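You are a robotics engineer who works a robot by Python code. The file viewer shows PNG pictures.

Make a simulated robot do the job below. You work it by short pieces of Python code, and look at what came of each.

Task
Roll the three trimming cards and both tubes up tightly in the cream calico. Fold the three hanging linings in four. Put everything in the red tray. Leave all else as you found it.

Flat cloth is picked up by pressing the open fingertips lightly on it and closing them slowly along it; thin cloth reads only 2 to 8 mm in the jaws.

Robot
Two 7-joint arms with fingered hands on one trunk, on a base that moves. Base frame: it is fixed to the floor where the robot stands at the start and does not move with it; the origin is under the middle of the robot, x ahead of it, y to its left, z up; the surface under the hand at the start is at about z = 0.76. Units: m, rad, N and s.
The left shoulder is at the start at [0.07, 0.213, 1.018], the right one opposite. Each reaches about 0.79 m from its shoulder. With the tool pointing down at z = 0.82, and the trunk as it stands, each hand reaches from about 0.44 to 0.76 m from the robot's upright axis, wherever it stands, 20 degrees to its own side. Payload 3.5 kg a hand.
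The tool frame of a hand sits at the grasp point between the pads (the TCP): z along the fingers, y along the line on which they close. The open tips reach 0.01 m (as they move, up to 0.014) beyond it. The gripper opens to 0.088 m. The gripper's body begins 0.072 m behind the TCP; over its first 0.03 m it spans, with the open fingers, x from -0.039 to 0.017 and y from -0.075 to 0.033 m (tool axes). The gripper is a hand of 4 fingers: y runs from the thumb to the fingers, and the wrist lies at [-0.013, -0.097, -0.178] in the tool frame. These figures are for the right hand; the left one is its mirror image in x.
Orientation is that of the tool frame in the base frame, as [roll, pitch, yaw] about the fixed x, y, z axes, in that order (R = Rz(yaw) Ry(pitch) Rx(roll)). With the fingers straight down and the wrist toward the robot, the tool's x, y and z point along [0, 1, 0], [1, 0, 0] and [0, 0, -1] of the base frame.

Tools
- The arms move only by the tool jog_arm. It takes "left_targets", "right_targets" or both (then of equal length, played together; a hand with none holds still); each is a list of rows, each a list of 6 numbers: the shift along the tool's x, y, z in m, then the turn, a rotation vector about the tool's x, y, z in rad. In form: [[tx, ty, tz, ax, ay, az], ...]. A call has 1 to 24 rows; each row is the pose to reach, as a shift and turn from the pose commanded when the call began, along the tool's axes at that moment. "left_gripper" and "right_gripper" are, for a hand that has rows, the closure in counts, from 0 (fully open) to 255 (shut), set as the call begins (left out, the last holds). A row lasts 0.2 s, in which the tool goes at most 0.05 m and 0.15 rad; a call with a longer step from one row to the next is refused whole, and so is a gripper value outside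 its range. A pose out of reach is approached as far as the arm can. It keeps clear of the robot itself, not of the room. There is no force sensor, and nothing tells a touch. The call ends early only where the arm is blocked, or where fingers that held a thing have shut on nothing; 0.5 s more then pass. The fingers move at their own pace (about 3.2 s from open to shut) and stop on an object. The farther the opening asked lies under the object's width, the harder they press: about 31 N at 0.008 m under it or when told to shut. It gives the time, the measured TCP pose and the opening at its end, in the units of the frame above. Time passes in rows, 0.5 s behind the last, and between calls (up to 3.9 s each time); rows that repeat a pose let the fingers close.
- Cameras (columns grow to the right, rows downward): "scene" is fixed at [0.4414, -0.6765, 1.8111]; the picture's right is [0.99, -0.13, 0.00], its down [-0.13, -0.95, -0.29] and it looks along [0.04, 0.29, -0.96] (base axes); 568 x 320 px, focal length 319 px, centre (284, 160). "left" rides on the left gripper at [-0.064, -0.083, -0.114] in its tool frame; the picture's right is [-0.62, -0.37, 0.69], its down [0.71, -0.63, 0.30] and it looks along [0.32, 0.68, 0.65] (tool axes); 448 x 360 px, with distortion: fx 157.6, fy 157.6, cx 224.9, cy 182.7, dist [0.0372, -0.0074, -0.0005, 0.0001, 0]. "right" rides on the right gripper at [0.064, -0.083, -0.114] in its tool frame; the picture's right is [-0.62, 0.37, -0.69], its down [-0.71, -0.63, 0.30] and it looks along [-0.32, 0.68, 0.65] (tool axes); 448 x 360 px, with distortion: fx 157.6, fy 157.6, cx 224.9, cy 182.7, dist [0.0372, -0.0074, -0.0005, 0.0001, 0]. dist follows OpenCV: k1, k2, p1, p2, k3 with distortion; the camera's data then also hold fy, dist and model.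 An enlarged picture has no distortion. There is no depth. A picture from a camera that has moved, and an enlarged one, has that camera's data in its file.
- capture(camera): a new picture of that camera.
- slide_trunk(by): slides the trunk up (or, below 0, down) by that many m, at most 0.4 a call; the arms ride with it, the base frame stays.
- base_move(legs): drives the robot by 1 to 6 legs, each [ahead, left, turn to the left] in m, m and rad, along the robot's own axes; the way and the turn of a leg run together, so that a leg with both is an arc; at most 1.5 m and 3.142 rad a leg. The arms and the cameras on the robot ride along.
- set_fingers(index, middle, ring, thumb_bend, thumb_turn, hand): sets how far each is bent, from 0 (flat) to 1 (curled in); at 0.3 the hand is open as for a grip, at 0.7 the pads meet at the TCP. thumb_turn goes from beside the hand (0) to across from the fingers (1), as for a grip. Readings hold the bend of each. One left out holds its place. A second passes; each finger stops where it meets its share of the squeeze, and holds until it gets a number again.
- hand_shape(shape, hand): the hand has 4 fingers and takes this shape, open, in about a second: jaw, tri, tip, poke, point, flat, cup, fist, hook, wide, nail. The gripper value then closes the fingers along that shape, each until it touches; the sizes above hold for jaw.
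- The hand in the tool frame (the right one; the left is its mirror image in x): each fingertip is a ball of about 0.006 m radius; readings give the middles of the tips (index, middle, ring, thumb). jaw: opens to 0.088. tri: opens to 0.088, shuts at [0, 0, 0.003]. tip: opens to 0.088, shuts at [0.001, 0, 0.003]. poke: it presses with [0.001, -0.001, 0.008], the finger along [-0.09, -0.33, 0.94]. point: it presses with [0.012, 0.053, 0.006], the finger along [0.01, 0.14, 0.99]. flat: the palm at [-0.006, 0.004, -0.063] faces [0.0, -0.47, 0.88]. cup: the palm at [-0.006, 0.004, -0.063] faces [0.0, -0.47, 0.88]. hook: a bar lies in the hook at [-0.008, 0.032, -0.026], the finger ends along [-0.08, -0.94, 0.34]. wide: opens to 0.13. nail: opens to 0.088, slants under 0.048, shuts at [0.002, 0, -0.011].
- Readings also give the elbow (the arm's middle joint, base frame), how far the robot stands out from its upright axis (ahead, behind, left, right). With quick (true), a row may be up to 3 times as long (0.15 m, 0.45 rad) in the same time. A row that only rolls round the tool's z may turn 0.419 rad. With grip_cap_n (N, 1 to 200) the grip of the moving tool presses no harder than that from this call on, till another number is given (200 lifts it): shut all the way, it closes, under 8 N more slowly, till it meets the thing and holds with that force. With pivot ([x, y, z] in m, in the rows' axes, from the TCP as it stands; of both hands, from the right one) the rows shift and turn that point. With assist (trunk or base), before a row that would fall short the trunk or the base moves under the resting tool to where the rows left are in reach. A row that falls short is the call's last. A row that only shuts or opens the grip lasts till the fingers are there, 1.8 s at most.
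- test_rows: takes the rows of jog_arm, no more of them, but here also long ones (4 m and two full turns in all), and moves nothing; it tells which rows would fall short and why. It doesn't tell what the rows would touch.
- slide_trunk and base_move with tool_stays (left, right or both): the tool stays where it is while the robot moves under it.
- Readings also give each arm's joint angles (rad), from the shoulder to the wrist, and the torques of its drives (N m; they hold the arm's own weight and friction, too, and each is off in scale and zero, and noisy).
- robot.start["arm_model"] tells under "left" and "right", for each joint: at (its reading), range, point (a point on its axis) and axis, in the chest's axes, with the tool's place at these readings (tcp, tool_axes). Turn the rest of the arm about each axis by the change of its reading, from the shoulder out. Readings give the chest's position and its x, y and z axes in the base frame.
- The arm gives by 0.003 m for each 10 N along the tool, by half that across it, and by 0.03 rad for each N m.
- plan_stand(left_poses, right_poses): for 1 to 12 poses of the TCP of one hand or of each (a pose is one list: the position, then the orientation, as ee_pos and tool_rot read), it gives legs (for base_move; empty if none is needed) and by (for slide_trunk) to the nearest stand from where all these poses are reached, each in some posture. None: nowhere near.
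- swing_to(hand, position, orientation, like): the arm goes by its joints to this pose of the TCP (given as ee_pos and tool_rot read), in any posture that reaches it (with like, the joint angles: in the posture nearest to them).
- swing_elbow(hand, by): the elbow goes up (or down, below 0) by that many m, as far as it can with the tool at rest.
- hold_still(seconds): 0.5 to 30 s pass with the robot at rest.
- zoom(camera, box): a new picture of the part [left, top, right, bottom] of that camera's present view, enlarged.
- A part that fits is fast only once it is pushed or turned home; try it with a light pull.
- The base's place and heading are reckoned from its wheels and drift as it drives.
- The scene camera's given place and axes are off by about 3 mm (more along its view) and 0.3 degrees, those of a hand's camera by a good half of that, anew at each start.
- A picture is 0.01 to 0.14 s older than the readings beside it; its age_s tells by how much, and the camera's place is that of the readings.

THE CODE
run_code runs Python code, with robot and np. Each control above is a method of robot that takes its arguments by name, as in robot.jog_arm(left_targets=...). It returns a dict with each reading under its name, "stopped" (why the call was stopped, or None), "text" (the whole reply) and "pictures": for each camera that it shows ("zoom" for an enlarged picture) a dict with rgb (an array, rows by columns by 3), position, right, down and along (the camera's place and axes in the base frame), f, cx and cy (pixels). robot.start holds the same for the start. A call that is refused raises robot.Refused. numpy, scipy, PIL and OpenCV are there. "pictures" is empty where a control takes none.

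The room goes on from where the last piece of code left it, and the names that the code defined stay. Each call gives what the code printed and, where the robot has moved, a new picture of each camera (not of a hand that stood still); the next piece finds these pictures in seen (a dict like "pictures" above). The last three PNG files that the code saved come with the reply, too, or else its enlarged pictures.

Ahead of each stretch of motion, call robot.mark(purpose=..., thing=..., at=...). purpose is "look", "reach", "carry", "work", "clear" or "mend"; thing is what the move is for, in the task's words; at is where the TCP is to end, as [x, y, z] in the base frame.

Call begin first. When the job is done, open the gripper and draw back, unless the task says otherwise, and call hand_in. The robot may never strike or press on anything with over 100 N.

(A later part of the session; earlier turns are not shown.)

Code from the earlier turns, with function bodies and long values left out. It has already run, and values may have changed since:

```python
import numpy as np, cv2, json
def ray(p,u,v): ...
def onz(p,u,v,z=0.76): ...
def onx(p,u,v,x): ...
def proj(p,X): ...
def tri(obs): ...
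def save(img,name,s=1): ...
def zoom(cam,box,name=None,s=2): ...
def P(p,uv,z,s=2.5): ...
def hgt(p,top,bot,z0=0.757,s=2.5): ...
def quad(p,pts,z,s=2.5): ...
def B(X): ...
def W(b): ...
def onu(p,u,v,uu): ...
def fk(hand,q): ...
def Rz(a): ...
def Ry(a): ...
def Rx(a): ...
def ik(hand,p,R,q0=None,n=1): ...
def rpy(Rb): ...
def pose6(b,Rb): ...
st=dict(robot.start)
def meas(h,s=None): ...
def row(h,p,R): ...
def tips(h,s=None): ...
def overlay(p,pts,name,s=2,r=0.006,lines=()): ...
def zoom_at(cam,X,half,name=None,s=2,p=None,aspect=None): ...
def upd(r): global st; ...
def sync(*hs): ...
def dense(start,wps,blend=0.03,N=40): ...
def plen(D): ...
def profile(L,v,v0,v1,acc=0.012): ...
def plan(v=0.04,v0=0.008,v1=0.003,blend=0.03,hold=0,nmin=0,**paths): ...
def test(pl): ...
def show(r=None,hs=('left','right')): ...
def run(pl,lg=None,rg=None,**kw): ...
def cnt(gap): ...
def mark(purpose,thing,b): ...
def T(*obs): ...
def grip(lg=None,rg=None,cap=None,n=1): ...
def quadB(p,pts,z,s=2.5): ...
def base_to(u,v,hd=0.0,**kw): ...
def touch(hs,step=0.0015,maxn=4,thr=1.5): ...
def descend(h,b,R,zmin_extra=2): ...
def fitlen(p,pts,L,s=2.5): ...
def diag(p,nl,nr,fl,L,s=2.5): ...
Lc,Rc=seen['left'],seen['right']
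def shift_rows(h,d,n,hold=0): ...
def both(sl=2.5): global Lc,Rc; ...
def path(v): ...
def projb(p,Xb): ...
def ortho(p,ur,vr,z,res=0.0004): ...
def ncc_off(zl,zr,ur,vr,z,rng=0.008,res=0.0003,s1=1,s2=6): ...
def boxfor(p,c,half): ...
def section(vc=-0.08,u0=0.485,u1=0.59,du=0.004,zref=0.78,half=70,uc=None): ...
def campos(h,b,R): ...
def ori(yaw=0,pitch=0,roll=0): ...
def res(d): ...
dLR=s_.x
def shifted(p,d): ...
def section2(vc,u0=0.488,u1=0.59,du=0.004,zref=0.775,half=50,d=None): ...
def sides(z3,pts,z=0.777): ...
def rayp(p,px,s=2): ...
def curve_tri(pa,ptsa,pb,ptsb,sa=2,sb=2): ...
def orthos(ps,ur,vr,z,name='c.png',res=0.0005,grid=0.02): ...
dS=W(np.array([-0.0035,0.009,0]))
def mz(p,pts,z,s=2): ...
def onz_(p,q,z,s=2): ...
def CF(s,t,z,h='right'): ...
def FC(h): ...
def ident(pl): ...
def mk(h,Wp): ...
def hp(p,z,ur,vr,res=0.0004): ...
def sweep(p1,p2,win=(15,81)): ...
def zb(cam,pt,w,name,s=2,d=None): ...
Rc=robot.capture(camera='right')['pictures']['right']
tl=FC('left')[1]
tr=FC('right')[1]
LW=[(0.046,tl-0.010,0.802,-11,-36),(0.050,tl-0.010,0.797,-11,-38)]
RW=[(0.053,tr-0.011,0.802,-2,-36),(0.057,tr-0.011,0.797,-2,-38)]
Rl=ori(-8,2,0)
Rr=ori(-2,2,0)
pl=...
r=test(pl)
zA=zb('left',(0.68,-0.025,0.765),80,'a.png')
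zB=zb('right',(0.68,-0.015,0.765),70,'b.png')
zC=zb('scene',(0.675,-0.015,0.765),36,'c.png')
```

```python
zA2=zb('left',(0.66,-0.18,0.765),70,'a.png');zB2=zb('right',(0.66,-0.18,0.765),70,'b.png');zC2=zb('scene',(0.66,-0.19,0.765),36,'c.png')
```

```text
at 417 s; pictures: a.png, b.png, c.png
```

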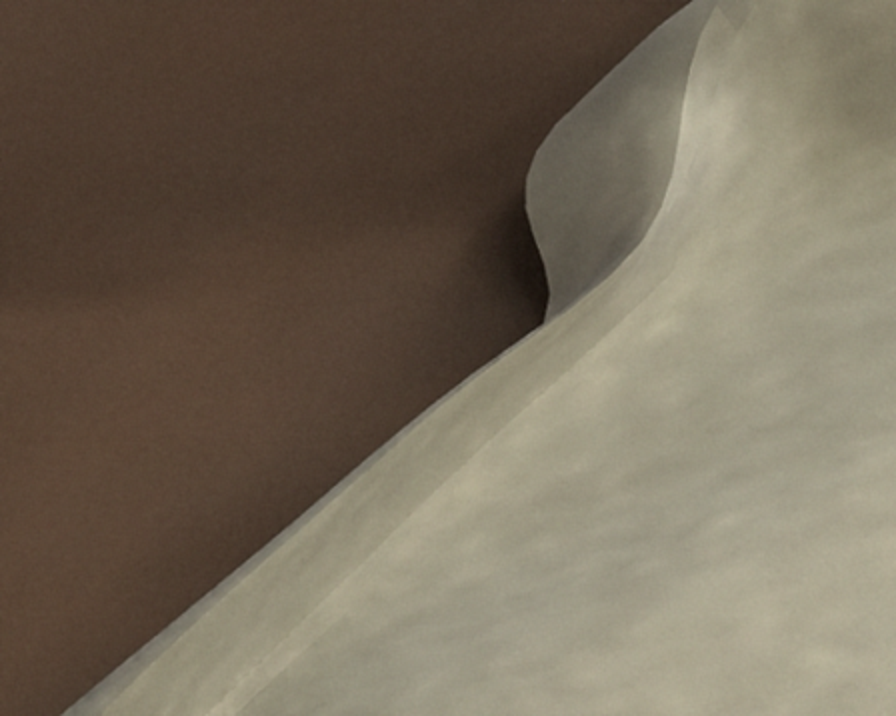

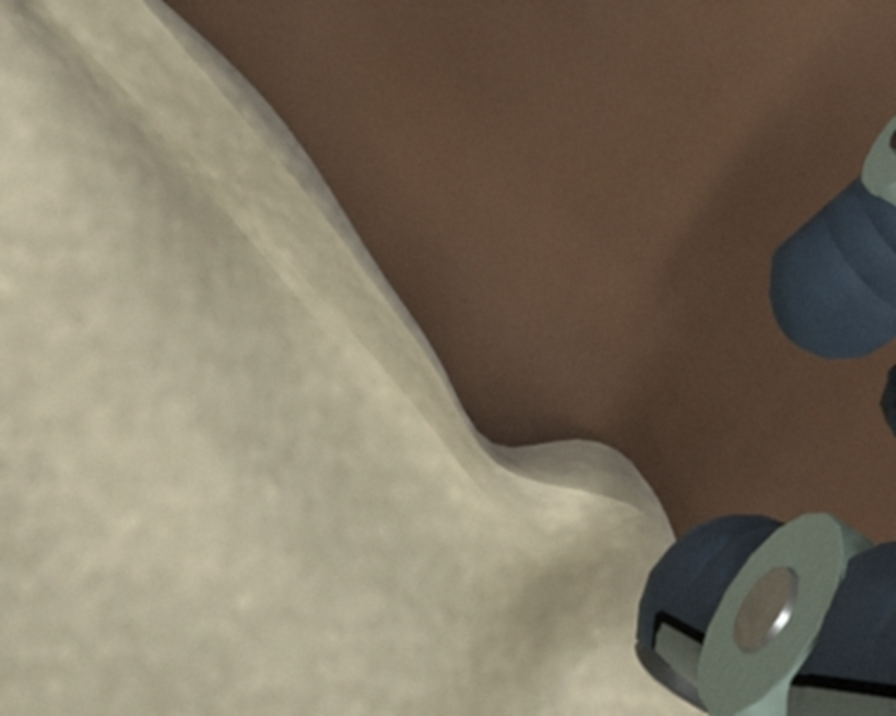

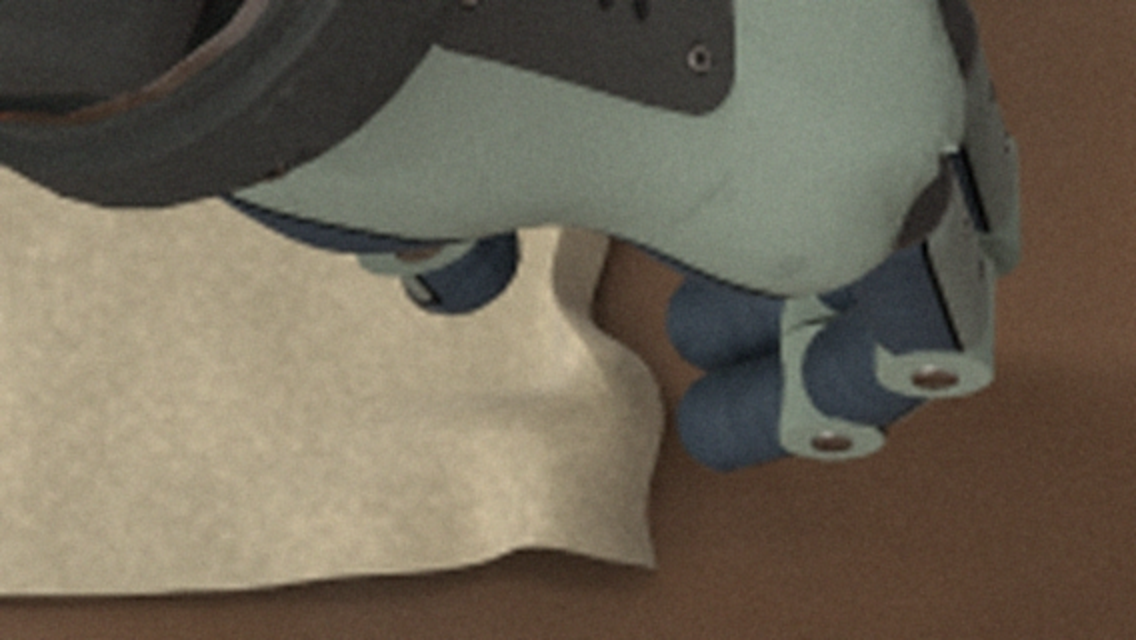

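```python
sL=shifted(zA,dLR);sC=shifted(zC,dS)
print('crest L');curve_tri(sL,[(380,425),(420,380),(500,297),(640,178),(790,18)],sC,[(625,250),(637,330),(636,400),(635,450),(620,570),(615,640)])
print(T((sL,335,405,2),(zB,655,400,2),(sC,703,300,2)))
print('crest R');curve_tri(zB2,[(200,50),(290,160),(360,260),(420,350),(490,455),(560,485),(630,505)],shifted(zA2,dLR),[(70,715),(100,690),(250,562),(400,438),(545,322),(640,245),(680,150),(700,40)])
```

```text
crest L
(380, 425) [ 0.678 -0.016  0.772] 0.1 [633. 302.]
(420, 380) [ 0.678 -0.022  0.771] 0.0 [637. 350.]
(500, 297) [ 0.677 -0.034  0.771] 0.0 [635. 437.]
(640, 178) [ 0.674 -0.05   0.77 ] 0.0 [620. 572.]
(790, 18) [ 0.666 -0.068  0.778] 6.0 [615. 640.]
(array([ 0.6888, -0.0143,  0.7648]), array([0.0015, 0.0034, 0.0022]))
crest R
(200, 50) [ 0.656 -0.145  0.78 ] 0.0 [ 70. 715.]
(290, 160) [ 0.661 -0.157  0.77 ] 0.0 [157. 641.]
(360, 260) [ 0.659 -0.167  0.768] 0.0 [312. 511.]
(420, 350) [ 0.658 -0.176  0.767] 0.0 [464. 387.]
(490, 455) [ 0.657 -0.188  0.764] 0.1 [639. 246.]
(560, 485) [ 0.687 -0.215  0.718] 0.0 [416. 425.]
(630, 505) [ 0.781 -0.294  0.576] 0.0 [108. 683.]
at 417 s; pictures: none, as the robot has not moved
```

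```python
Rl=ori(-19,0,0);Rr=ori(5,0.5,0)
pL=np.array([0.676,-0.021,0.769])-dLR;pR=np.array([0.658,-0.167,0.7655])
pl=plan(v=0.012,v0=0.006,v1=0.002,left=[((pL[0],pL[1],0.785),Rl,0.006),(tuple(pL),Rl)],right=[((pR[0],pR[1],0.787),Rr,0.006),(tuple(pR),Rr)])
r=test(pl);print(r['text'][:300],len(pl['right']))
if 'every row' in r['text']:
    mark('reach','cream calico',tuple(pR))
    run(pl,lg=cnt(0.024),rg=cnt(0.024),grip_cap_n=7)
    zl=zoom('left',[200,170,290,250],'a.png',2)
    zr=zoom('right',[165,170,255,250],'b.png',2)
```

```text
8 rows: every row is in reach
every row is in reach
left fingertips at the last pose, as now bent (base frame): [[0.681, -0.082, 0.763], [0.687, -0.069, 0.763], [0.694, -0.057, 0.766], [0.659, -0.067, 0.763]]
right fingertips at the last pose, as now bent (base frame): [[0.654, -0.218, 0.762], [0.655, -0.232, 0.763], [0.654, -0. 8
left B [ 0.6746 -0.0148  0.7662] err mm [-0.1  0.3  1.3] rot [ 0.2 -0.4  0.1] gap 0.0241 q [ 1.47  0.09  0.75  0.74  0.32 -0.1  -0.86]
right B [ 0.6581 -0.1677  0.766 ] err mm [ 0.1 -0.7  0.5] rot [ 0.  -0.2  0. ] gap 0.0224 q [ 1.51 -0.04  0.69  0.83  0.48  0.09 -0.49]
t 420.1 chest [-0.0108, -0.1135, 1.1651] stopped None
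at 420 s; pictures: scene, right, left, a.png, b.png
```

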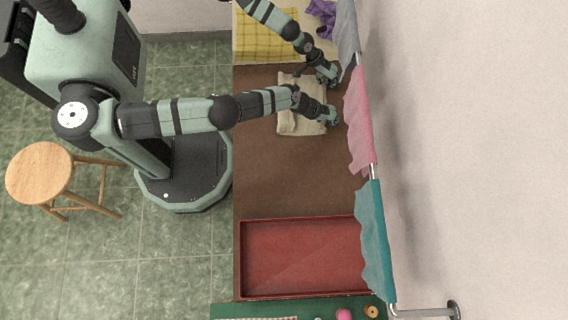

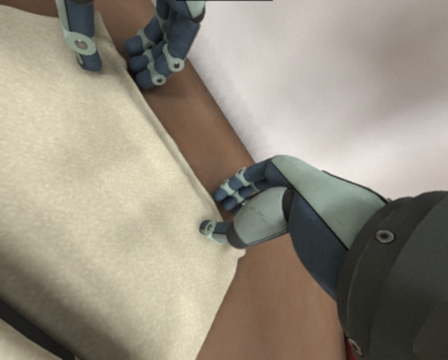

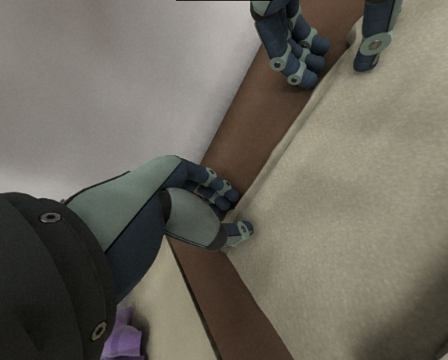

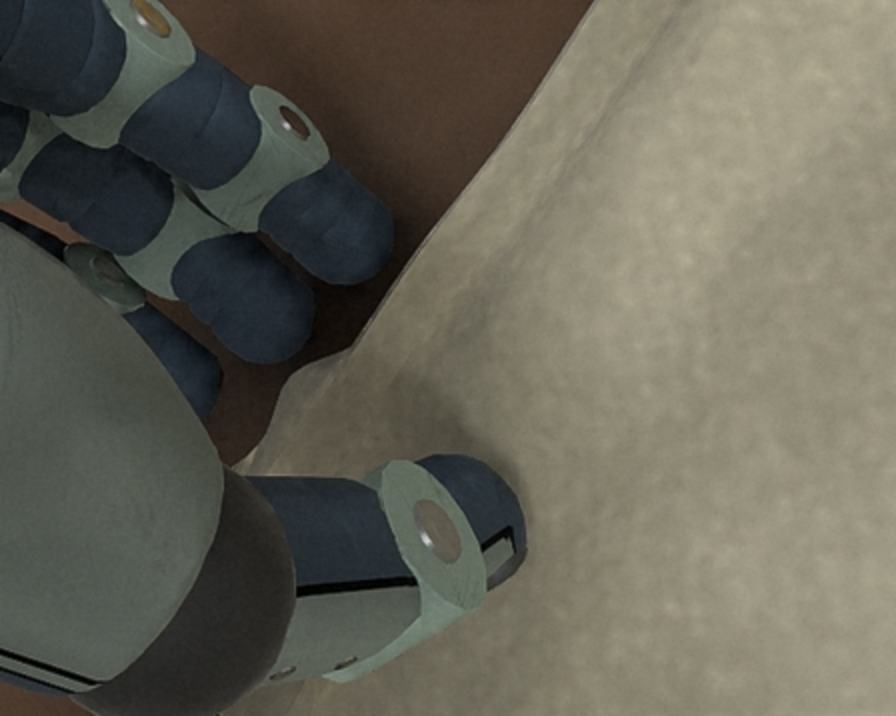

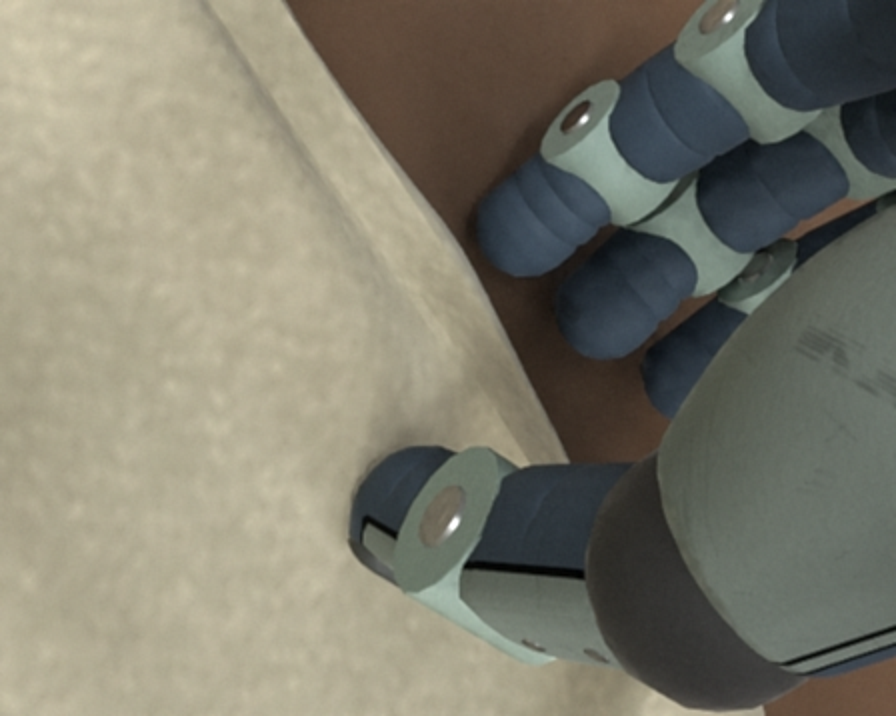

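```python
run({'left':shift_rows('left',(-0.004,0.001,0),5,hold=2),'right':shift_rows('right',(-0.004,0,-0.0005),5,hold=2)},lg=255,rg=255,grip_cap_n=7)
print(st['left_fingertips'],st['right_fingertips'])
zl=zoom('left',[200,170,290,250],'a.png',2)
zr=zoom('right',[165,170,255,250],'b.png',2)
both_=None
Lc=robot.capture(camera='left')['pictures']['left'];Rc=robot.capture(camera='right')['pictures']['right'];zs=zoom('scene',[232,55,342,145])
orthos([shifted(zs,dS),shifted(Lc,dLR),Rc],(0.48,0.71),(-0.25,0.07),0.775,res=0.0005,grid=0.01)
```

```text
left B [ 0.6703 -0.0143  0.767 ] err mm [-0.5 -0.1  2.1] rot [ 0.1 -0.4  0.1] gap 0.0 q [ 1.48  0.11  0.75  0.79  0.32 -0.07 -0.86]
right B [ 0.6547 -0.1668  0.7668] err mm [0.7 0.2 1.8] rot [ 0.1 -0.3  0.1] gap 0.0 q [ 1.52 -0.03  0.7   0.86  0.48  0.11 -0.48]
t 423.1 chest [-0.0109, -0.1135, 1.1649] stopped None
[[-0.0048, 0.0023, 0.0038], [0.0093, 0.0008, 0.0044], [0.0233, -0.0003, 0.0004], [0.0, -0.0071, 0.0036]] [[0.0055, 0.0026, 0.0038], [-0.0087, 0.0019, 0.0041], [-0.0224, -0.0023, -0.0004], [-0.0012, -0.0056, 0.0041]]
at 423 s; pictures: scene, right, left, a.png, b.png, c.png
```

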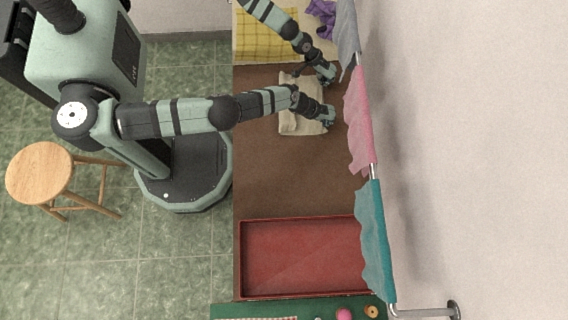

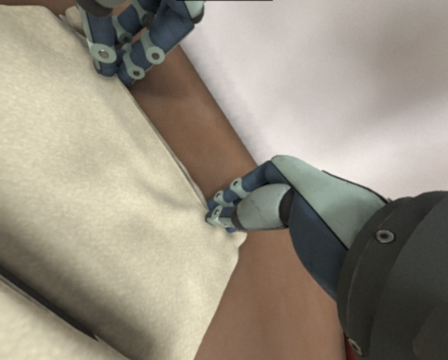

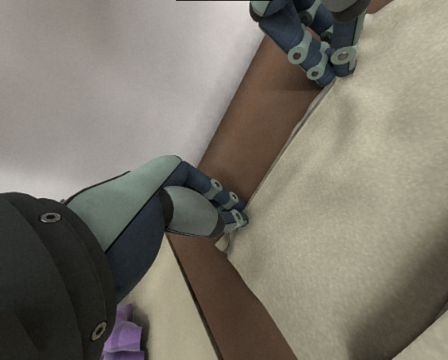

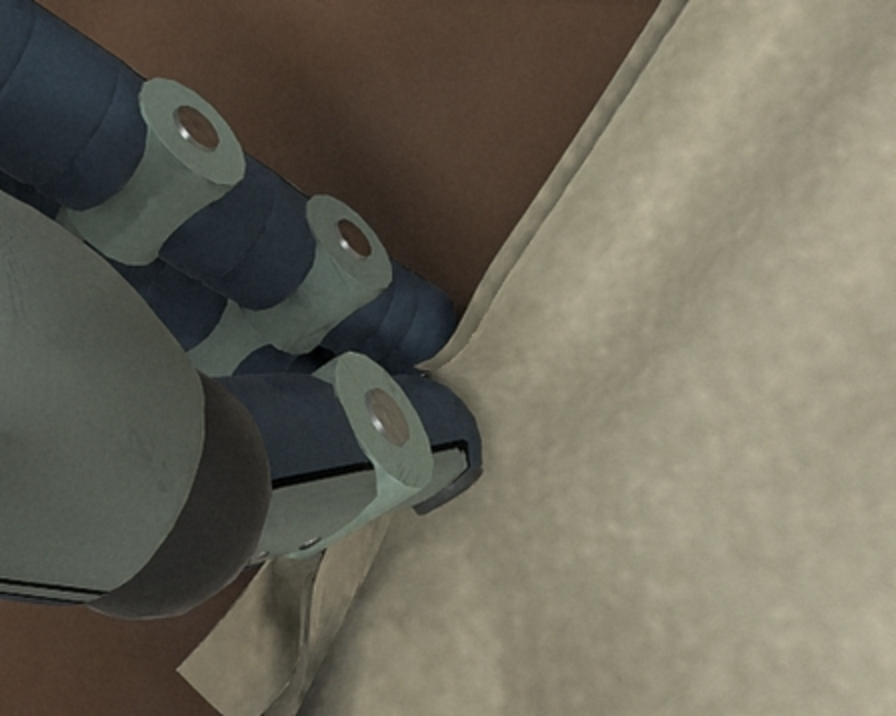

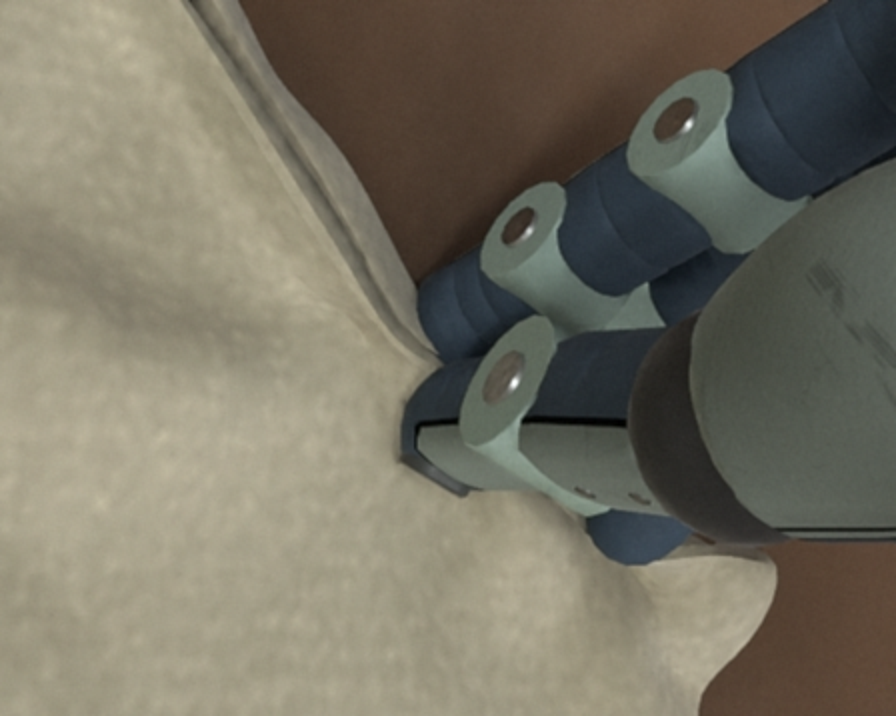

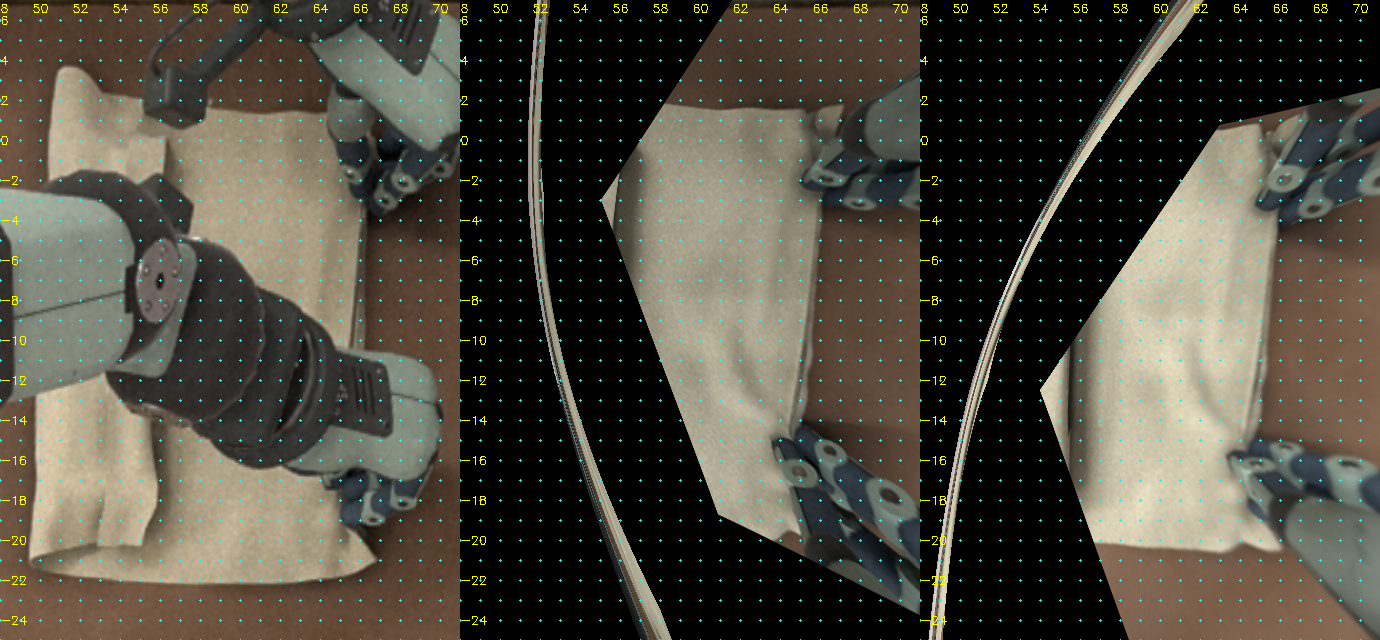

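```python
zC=zb('scene',(0.535,0.005,0.775),40,'a.png');zC2=zb('scene',(0.53,-0.18,0.775),40,'b.png')
zB=zoom('right',[0,220,175,360],'c.png',2)
```

```text
at 423 s; pictures: a.png, b.png, c.png
```

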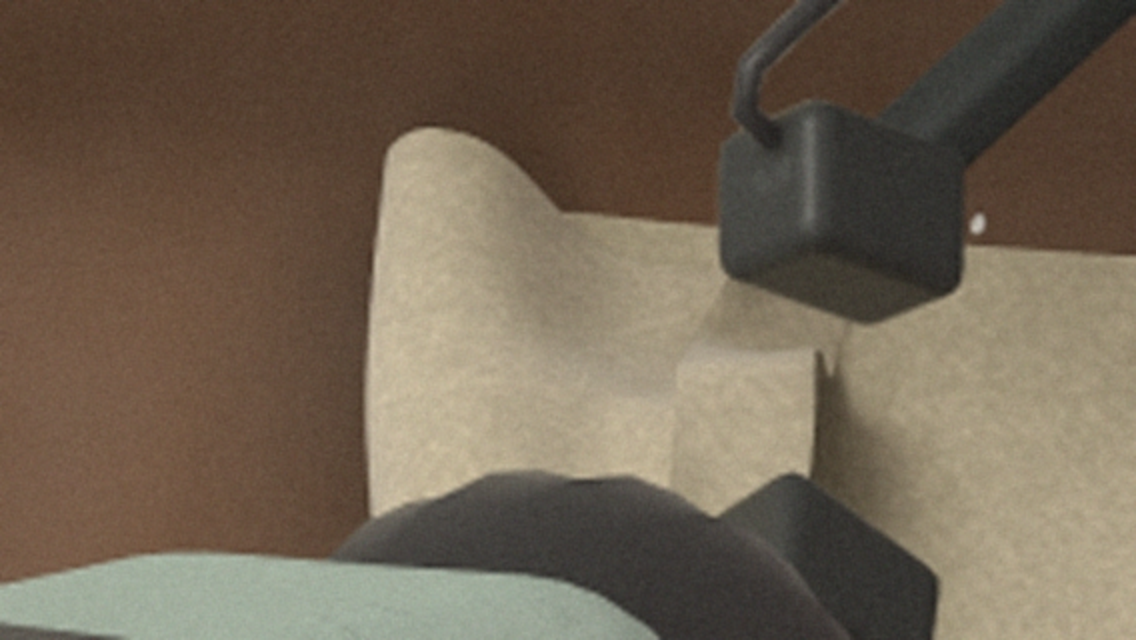

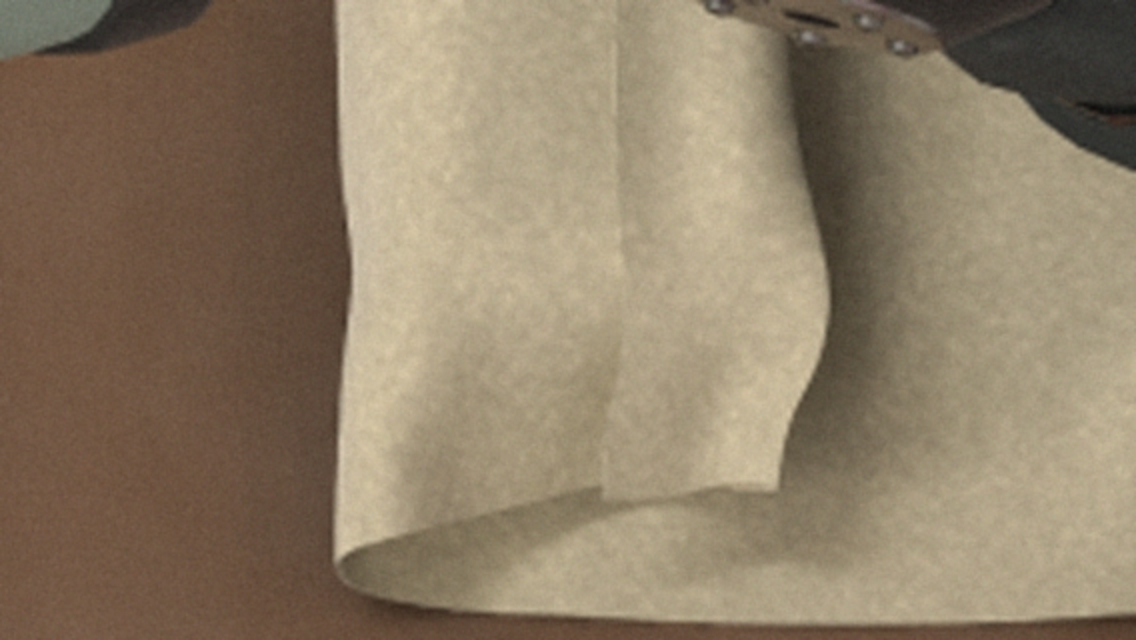

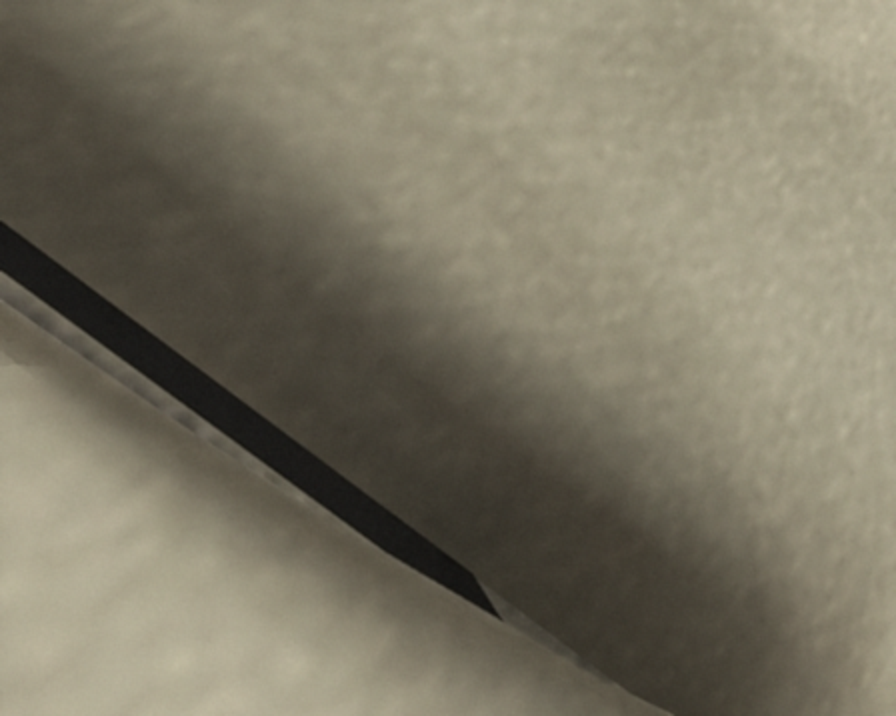

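```python
Rq=ori(-1,0,0)
pl=plan(v=0.025,v0=0.006,v1=0.004,right=[((0.654,-0.167,0.80),Rr,0.012),((0.58,-0.125,0.828),Rq,0.03),((0.5315,-0.104,0.815),Rq,0.01),((0.5315,-0.104,0.80),Rq)])
r=test(pl);print(r['text'][:300],len(pl['right']))
if 'every row' in r['text']:
    mark('mend','trimming cards and tubes',(0.5315,-0.104,0.77))
    grip(rg=cnt(0.016))
    run(pl,rg=cnt(0.074))
    both();zs=zoom('scene',[232,55,342,145])
    orthos([shifted(zs,dS),Rc],(0.46,0.70),(-0.25,0.05),0.775,res=0.0004,grid=0.01)
```

```text
10 rows: every row is in reach
every row is in reach
right fingertips at the last pose, as now bent (base frame): [[0.524, -0.144, 0.796], [0.522, -0.159, 0.796], [0.516, -0.173, 0.8], [0.515, -0.15, 0.796]] 10
right B [ 0.6538 -0.1675  0.7656] err mm [-0.2 -0.5  0.6] rot [ 0.  -0.2  0. ] gap 0.0179 q [ 1.52 -0.03  0.7   0.86  0.48  0.11 -0.48]
t 424.4 chest [-0.011, -0.1135, 1.1649] stopped None
  tips [[0.0051, 0.0139, 0.0029], [-0.0092, 0.0142, 0.0034], [-0.023, 0.0134, 0.0004], [0.0004, -0.0166, 0.0016]] [0.62, 0.63, 0.63, 0.61, 1.0]
right B [ 0.5309 -0.1049  0.8003] err mm [-0.6 -0.9  0.3] rot [0.1 0.  0.3] gap 0.0738 q [ 1.7  -0.06  0.87  1.47  0.87  0.46  0.  ]
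t 426.9 chest [-0.011, -0.1132, 1.1654] stopped None
at 427 s; pictures: scene, right, a.png, b.png, c.png
```

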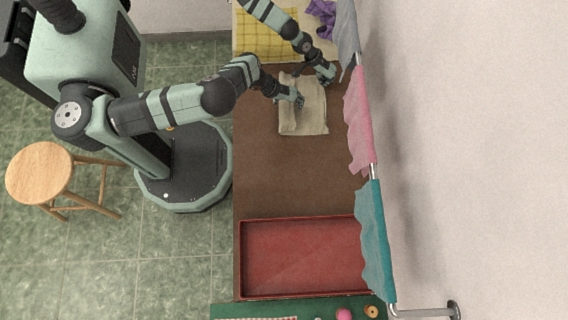

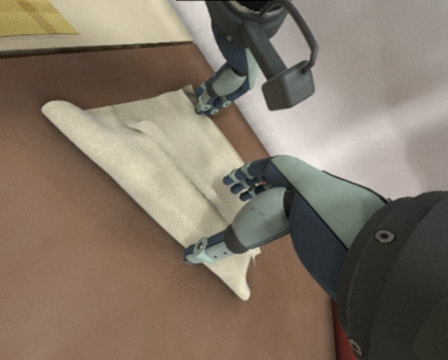

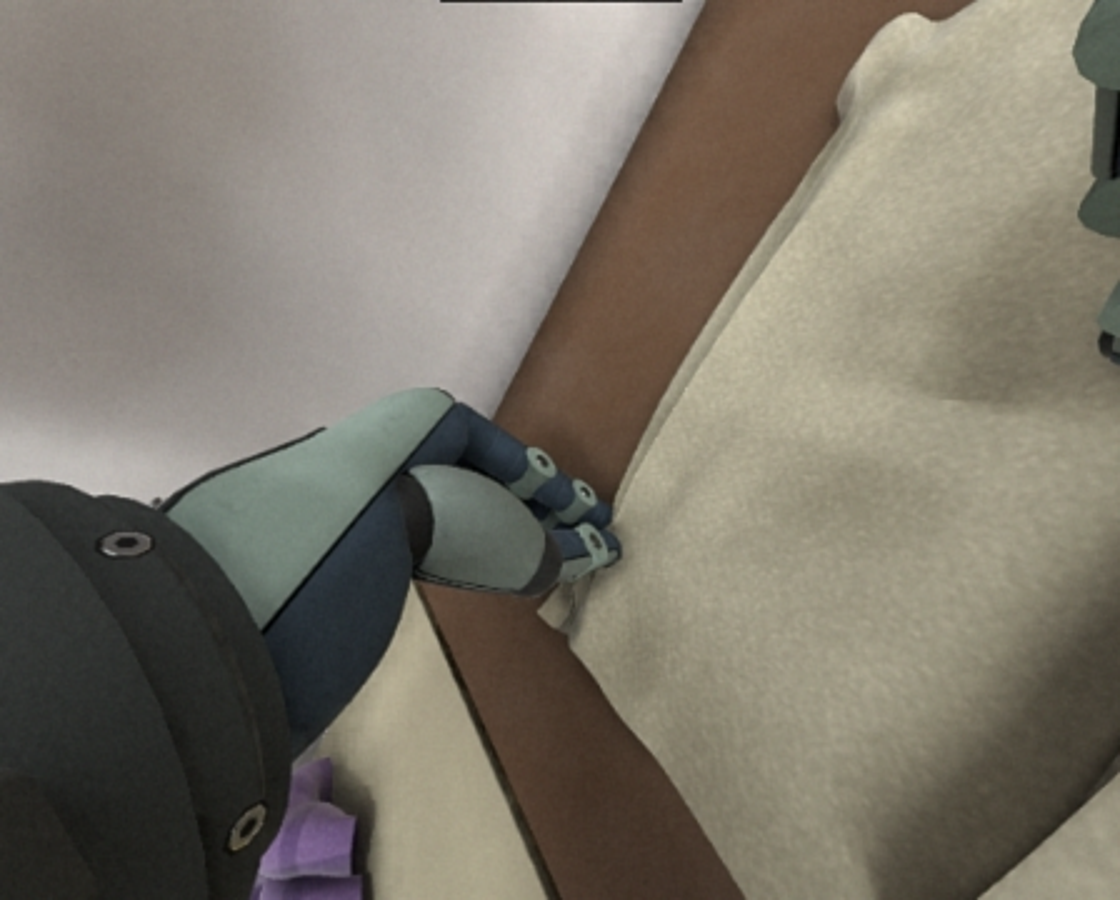

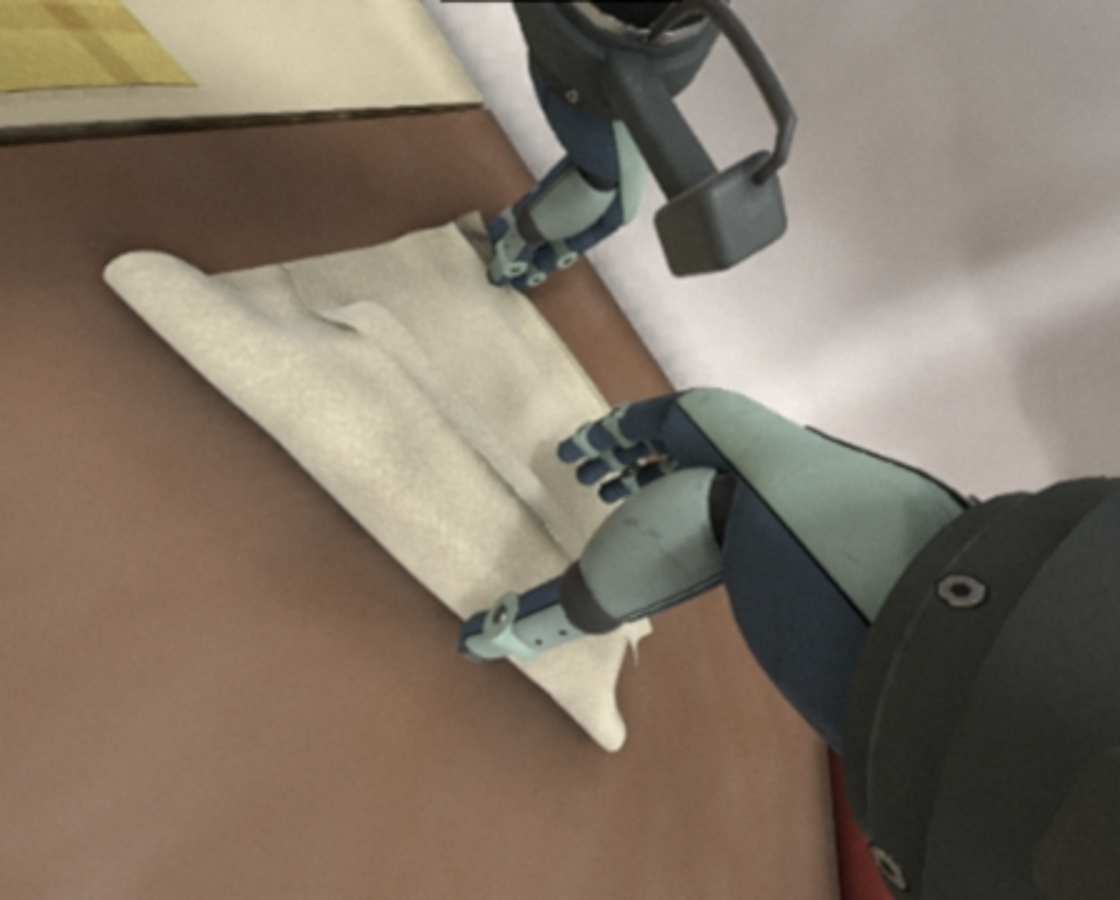

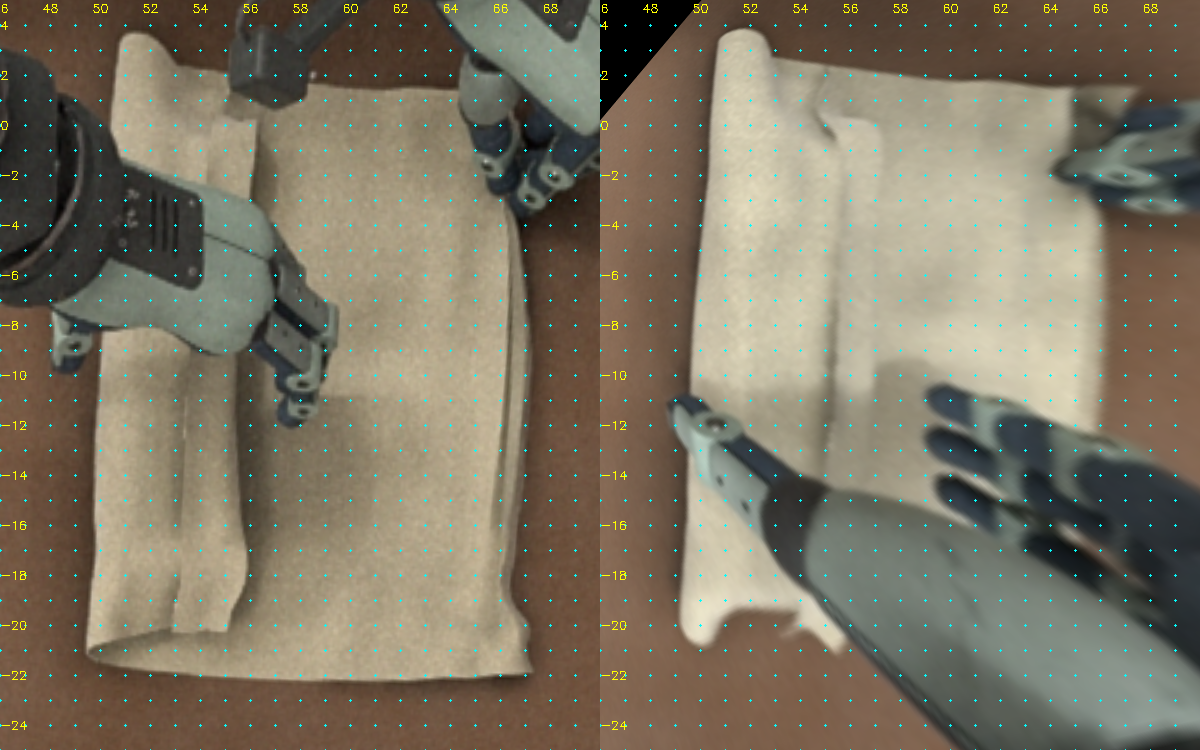

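```python
run(plan(v=0.01,v0=0.006,v1=0.003,right=[((0.5315,-0.104,0.7708),Rq)]))
run({'right':shift_rows('right',(-0.0095,0,0),9,hold=1)},rg=cnt(0.044),grip_cap_n=5)
print(st['right_fingertips'])
both();zs=zoom('scene',[232,55,342,145])
orthos([shifted(zs,dS),Rc],(0.46,0.70),(-0.25,0.05),0.775,res=0.0004,grid=0.01)
zA=zoom('left',[330,220,448,360],'a.png',2)
```

```text
right B [ 0.5309 -0.1048  0.7709] err mm [-0.6 -0.8  0.1] rot [0.1 0.1 0.2] gap 0.0738 q [ 1.63 -0.08  0.82  1.4   0.82  0.48 -0.02]
t 428.0 chest [-0.011, -0.1132, 1.1654] stopped None
right B [ 0.5215 -0.105   0.7708] err mm [-0.5 -1.   0. ] rot [ 0.1 -0.   0.2] gap 0.0439 q [ 1.64 -0.08  0.83  1.44  0.83  0.5   0.01]
t 430.3 chest [-0.011, -0.1132, 1.1654] stopped None
[[0.0055, 0.0282, 0.0032], [-0.0093, 0.0278, 0.0039], [-0.0226, 0.0277, -0.0002], [0.0006, -0.0277, 0.0031]]
at 430 s; pictures: scene, right, b.png, c.png, a.png
```

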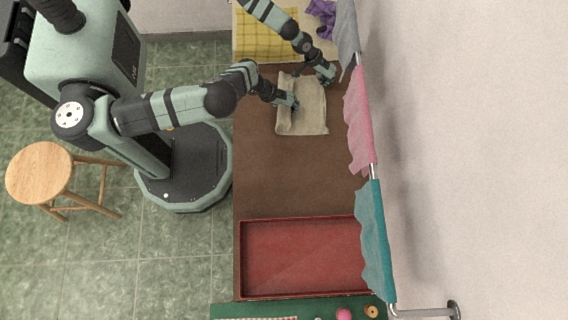

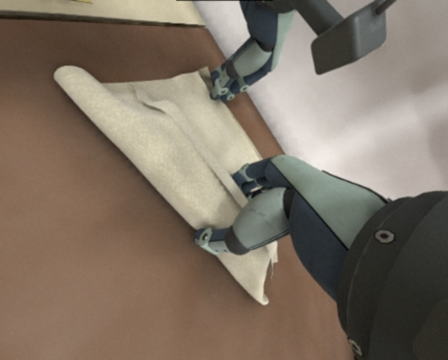

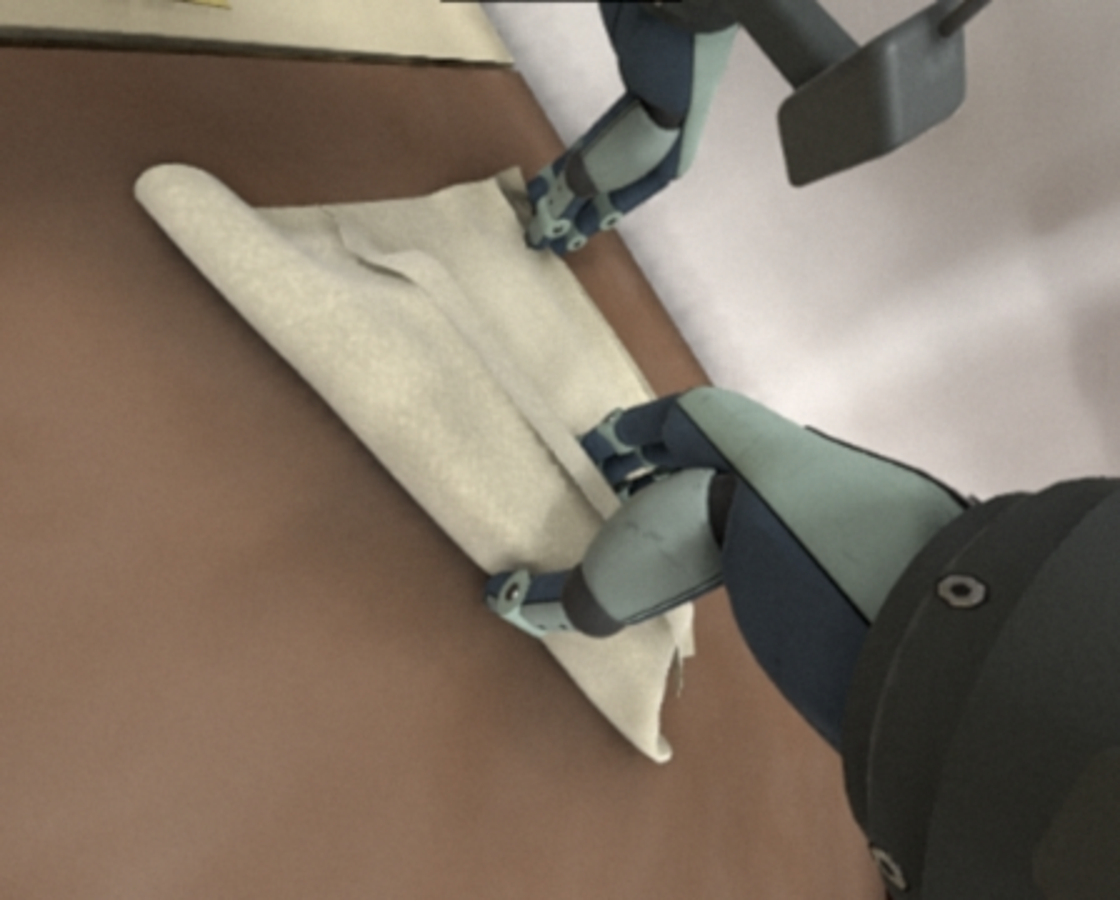

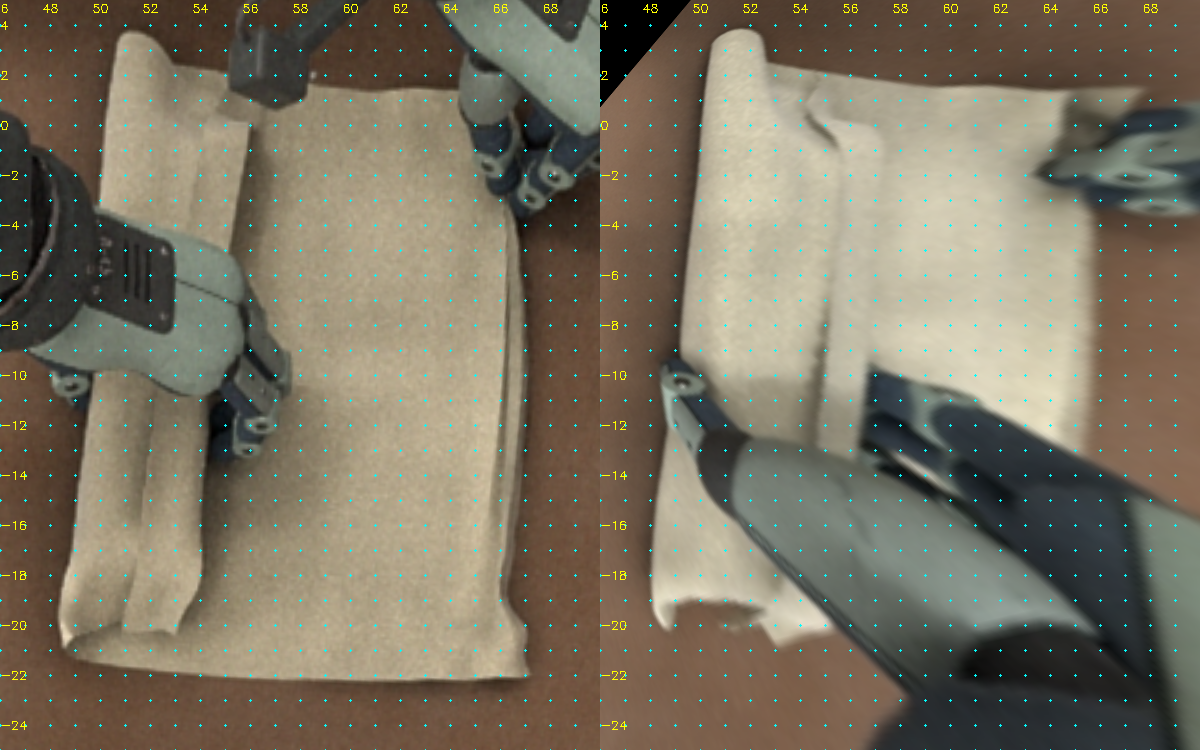

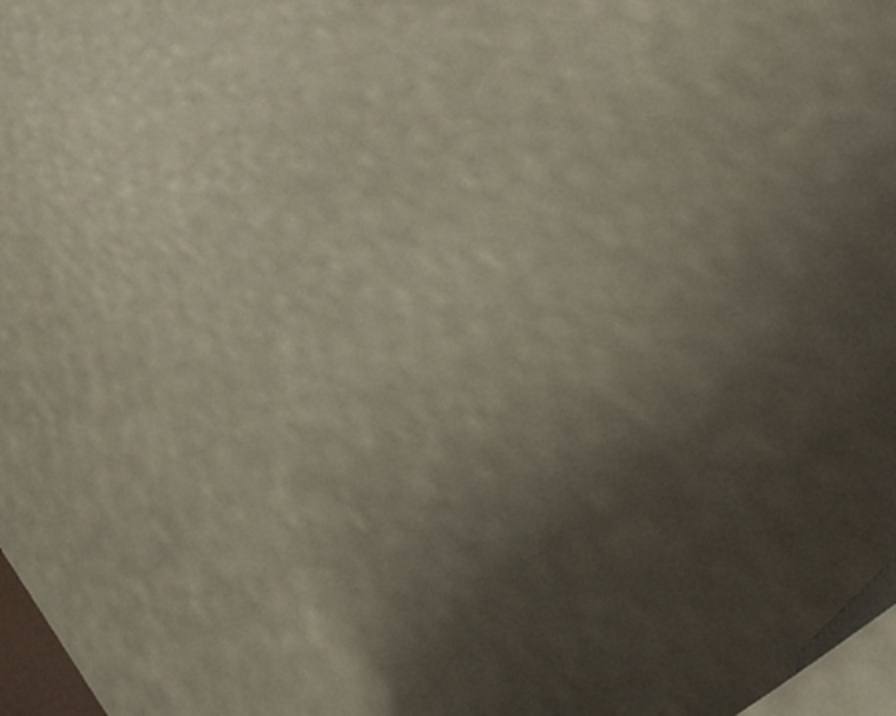

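```python
run({'right':shift_rows('right',(-0.002,0,0),2,hold=1)},rg=cnt(0.040),grip_cap_n=5)
print(st['right_fingertips'])
zC=zb('scene',(0.52,-0.17,0.775),40,'c.png')
grip(rg=cnt(0.052))
mark('reach','cream calico',(0.660,-0.167,0.7655))
run(plan(v=0.015,v0=0.005,v1=0.012,right=[((0.523,-0.104,0.803),Rq,0.005),((0.532,-0.108,0.815),Rq)]))
pl=plan(v=0.035,v0=0.014,v1=0.002,right=[((0.63,-0.158,0.82),Rr,0.02),((0.660,-0.167,0.795),Rr,0.01),((0.660,-0.167,0.7652),Rr)])
run(pl,rg=cnt(0.024),grip_cap_n=7)
zr=zoom('right',[165,170,255,250],'a.png',2)
run({'right':shift_rows('right',(-0.004,0,0),5,hold=2)},rg=255,grip_cap_n=7)
print(st['right_fingertips'])
zr=zoom('right',[165,170,255,250],'b.png',2)
```

```text
right B [ 0.5198 -0.1044  0.771 ] err mm [-0.2 -0.4  0.2] rot [ 0.1 -0.   0.2] gap 0.0415 q [ 1.64 -0.08  0.83  1.45  0.84  0.5   0.01]
t 431.4 chest [-0.011, -0.1132, 1.1654] stopped None
[[0.0039, 0.0264, 0.0029], [-0.0087, 0.0258, 0.0036], [-0.0225, 0.0268, -0.0002], [0.0006, -0.0277, 0.0031]]
right B [ 0.5197 -0.1044  0.771 ] err mm [-0.3 -0.4  0.2] rot [ 0.1 -0.   0.3] gap 0.0532 q [ 1.64 -0.08  0.83  1.45  0.84  0.5   0.01]
t 432.1 chest [-0.011, -0.1132, 1.1654] stopped None
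  tips [[0.0051, 0.0322, 0.0041], [-0.0095, 0.0326, 0.0031], [-0.0234, 0.0327, -0.0004], [-0.0003, -0.0331, 0.0031]] [0.46, 0.46, 0.46, 0.46, 1.0]
right B [ 0.5323 -0.1087  0.8152] err mm [ 0.3 -0.7  0.2] rot [ 0.1  0.  -0.1] gap 0.0534 q [ 1.73 -0.04  0.9   1.5   0.9   0.45  0.  ]
t 434.0 chest [-0.0109, -0.1133, 1.1659] stopped None
right B [ 0.6618 -0.1679  0.7658] err mm [ 1.8 -0.9  0.6] rot [-0.   0.   0.2] gap 0.023 q [ 1.5  -0.06  0.68  0.78  0.48  0.06 -0.49]
t 436.2 chest [-0.0108, -0.1136, 1.1659] stopped None
right B [ 0.6575 -0.1674  0.7667] err mm [ 1.5 -0.4  1.5] rot [ 0.  -0.1  0.2] gap 0.0 q [ 1.51 -0.04  0.69  0.83  0.48  0.08 -0.48]
t 438.9 chest [-0.011, -0.1134, 1.1659] stopped None
[[0.0069, 0.0032, 0.0039], [-0.0091, 0.002, 0.0035], [-0.0226, -0.0015, -0.0003], [0.0003, -0.006, 0.0036]]
at 439 s; pictures: scene, right, c.png, a.png, b.png
```

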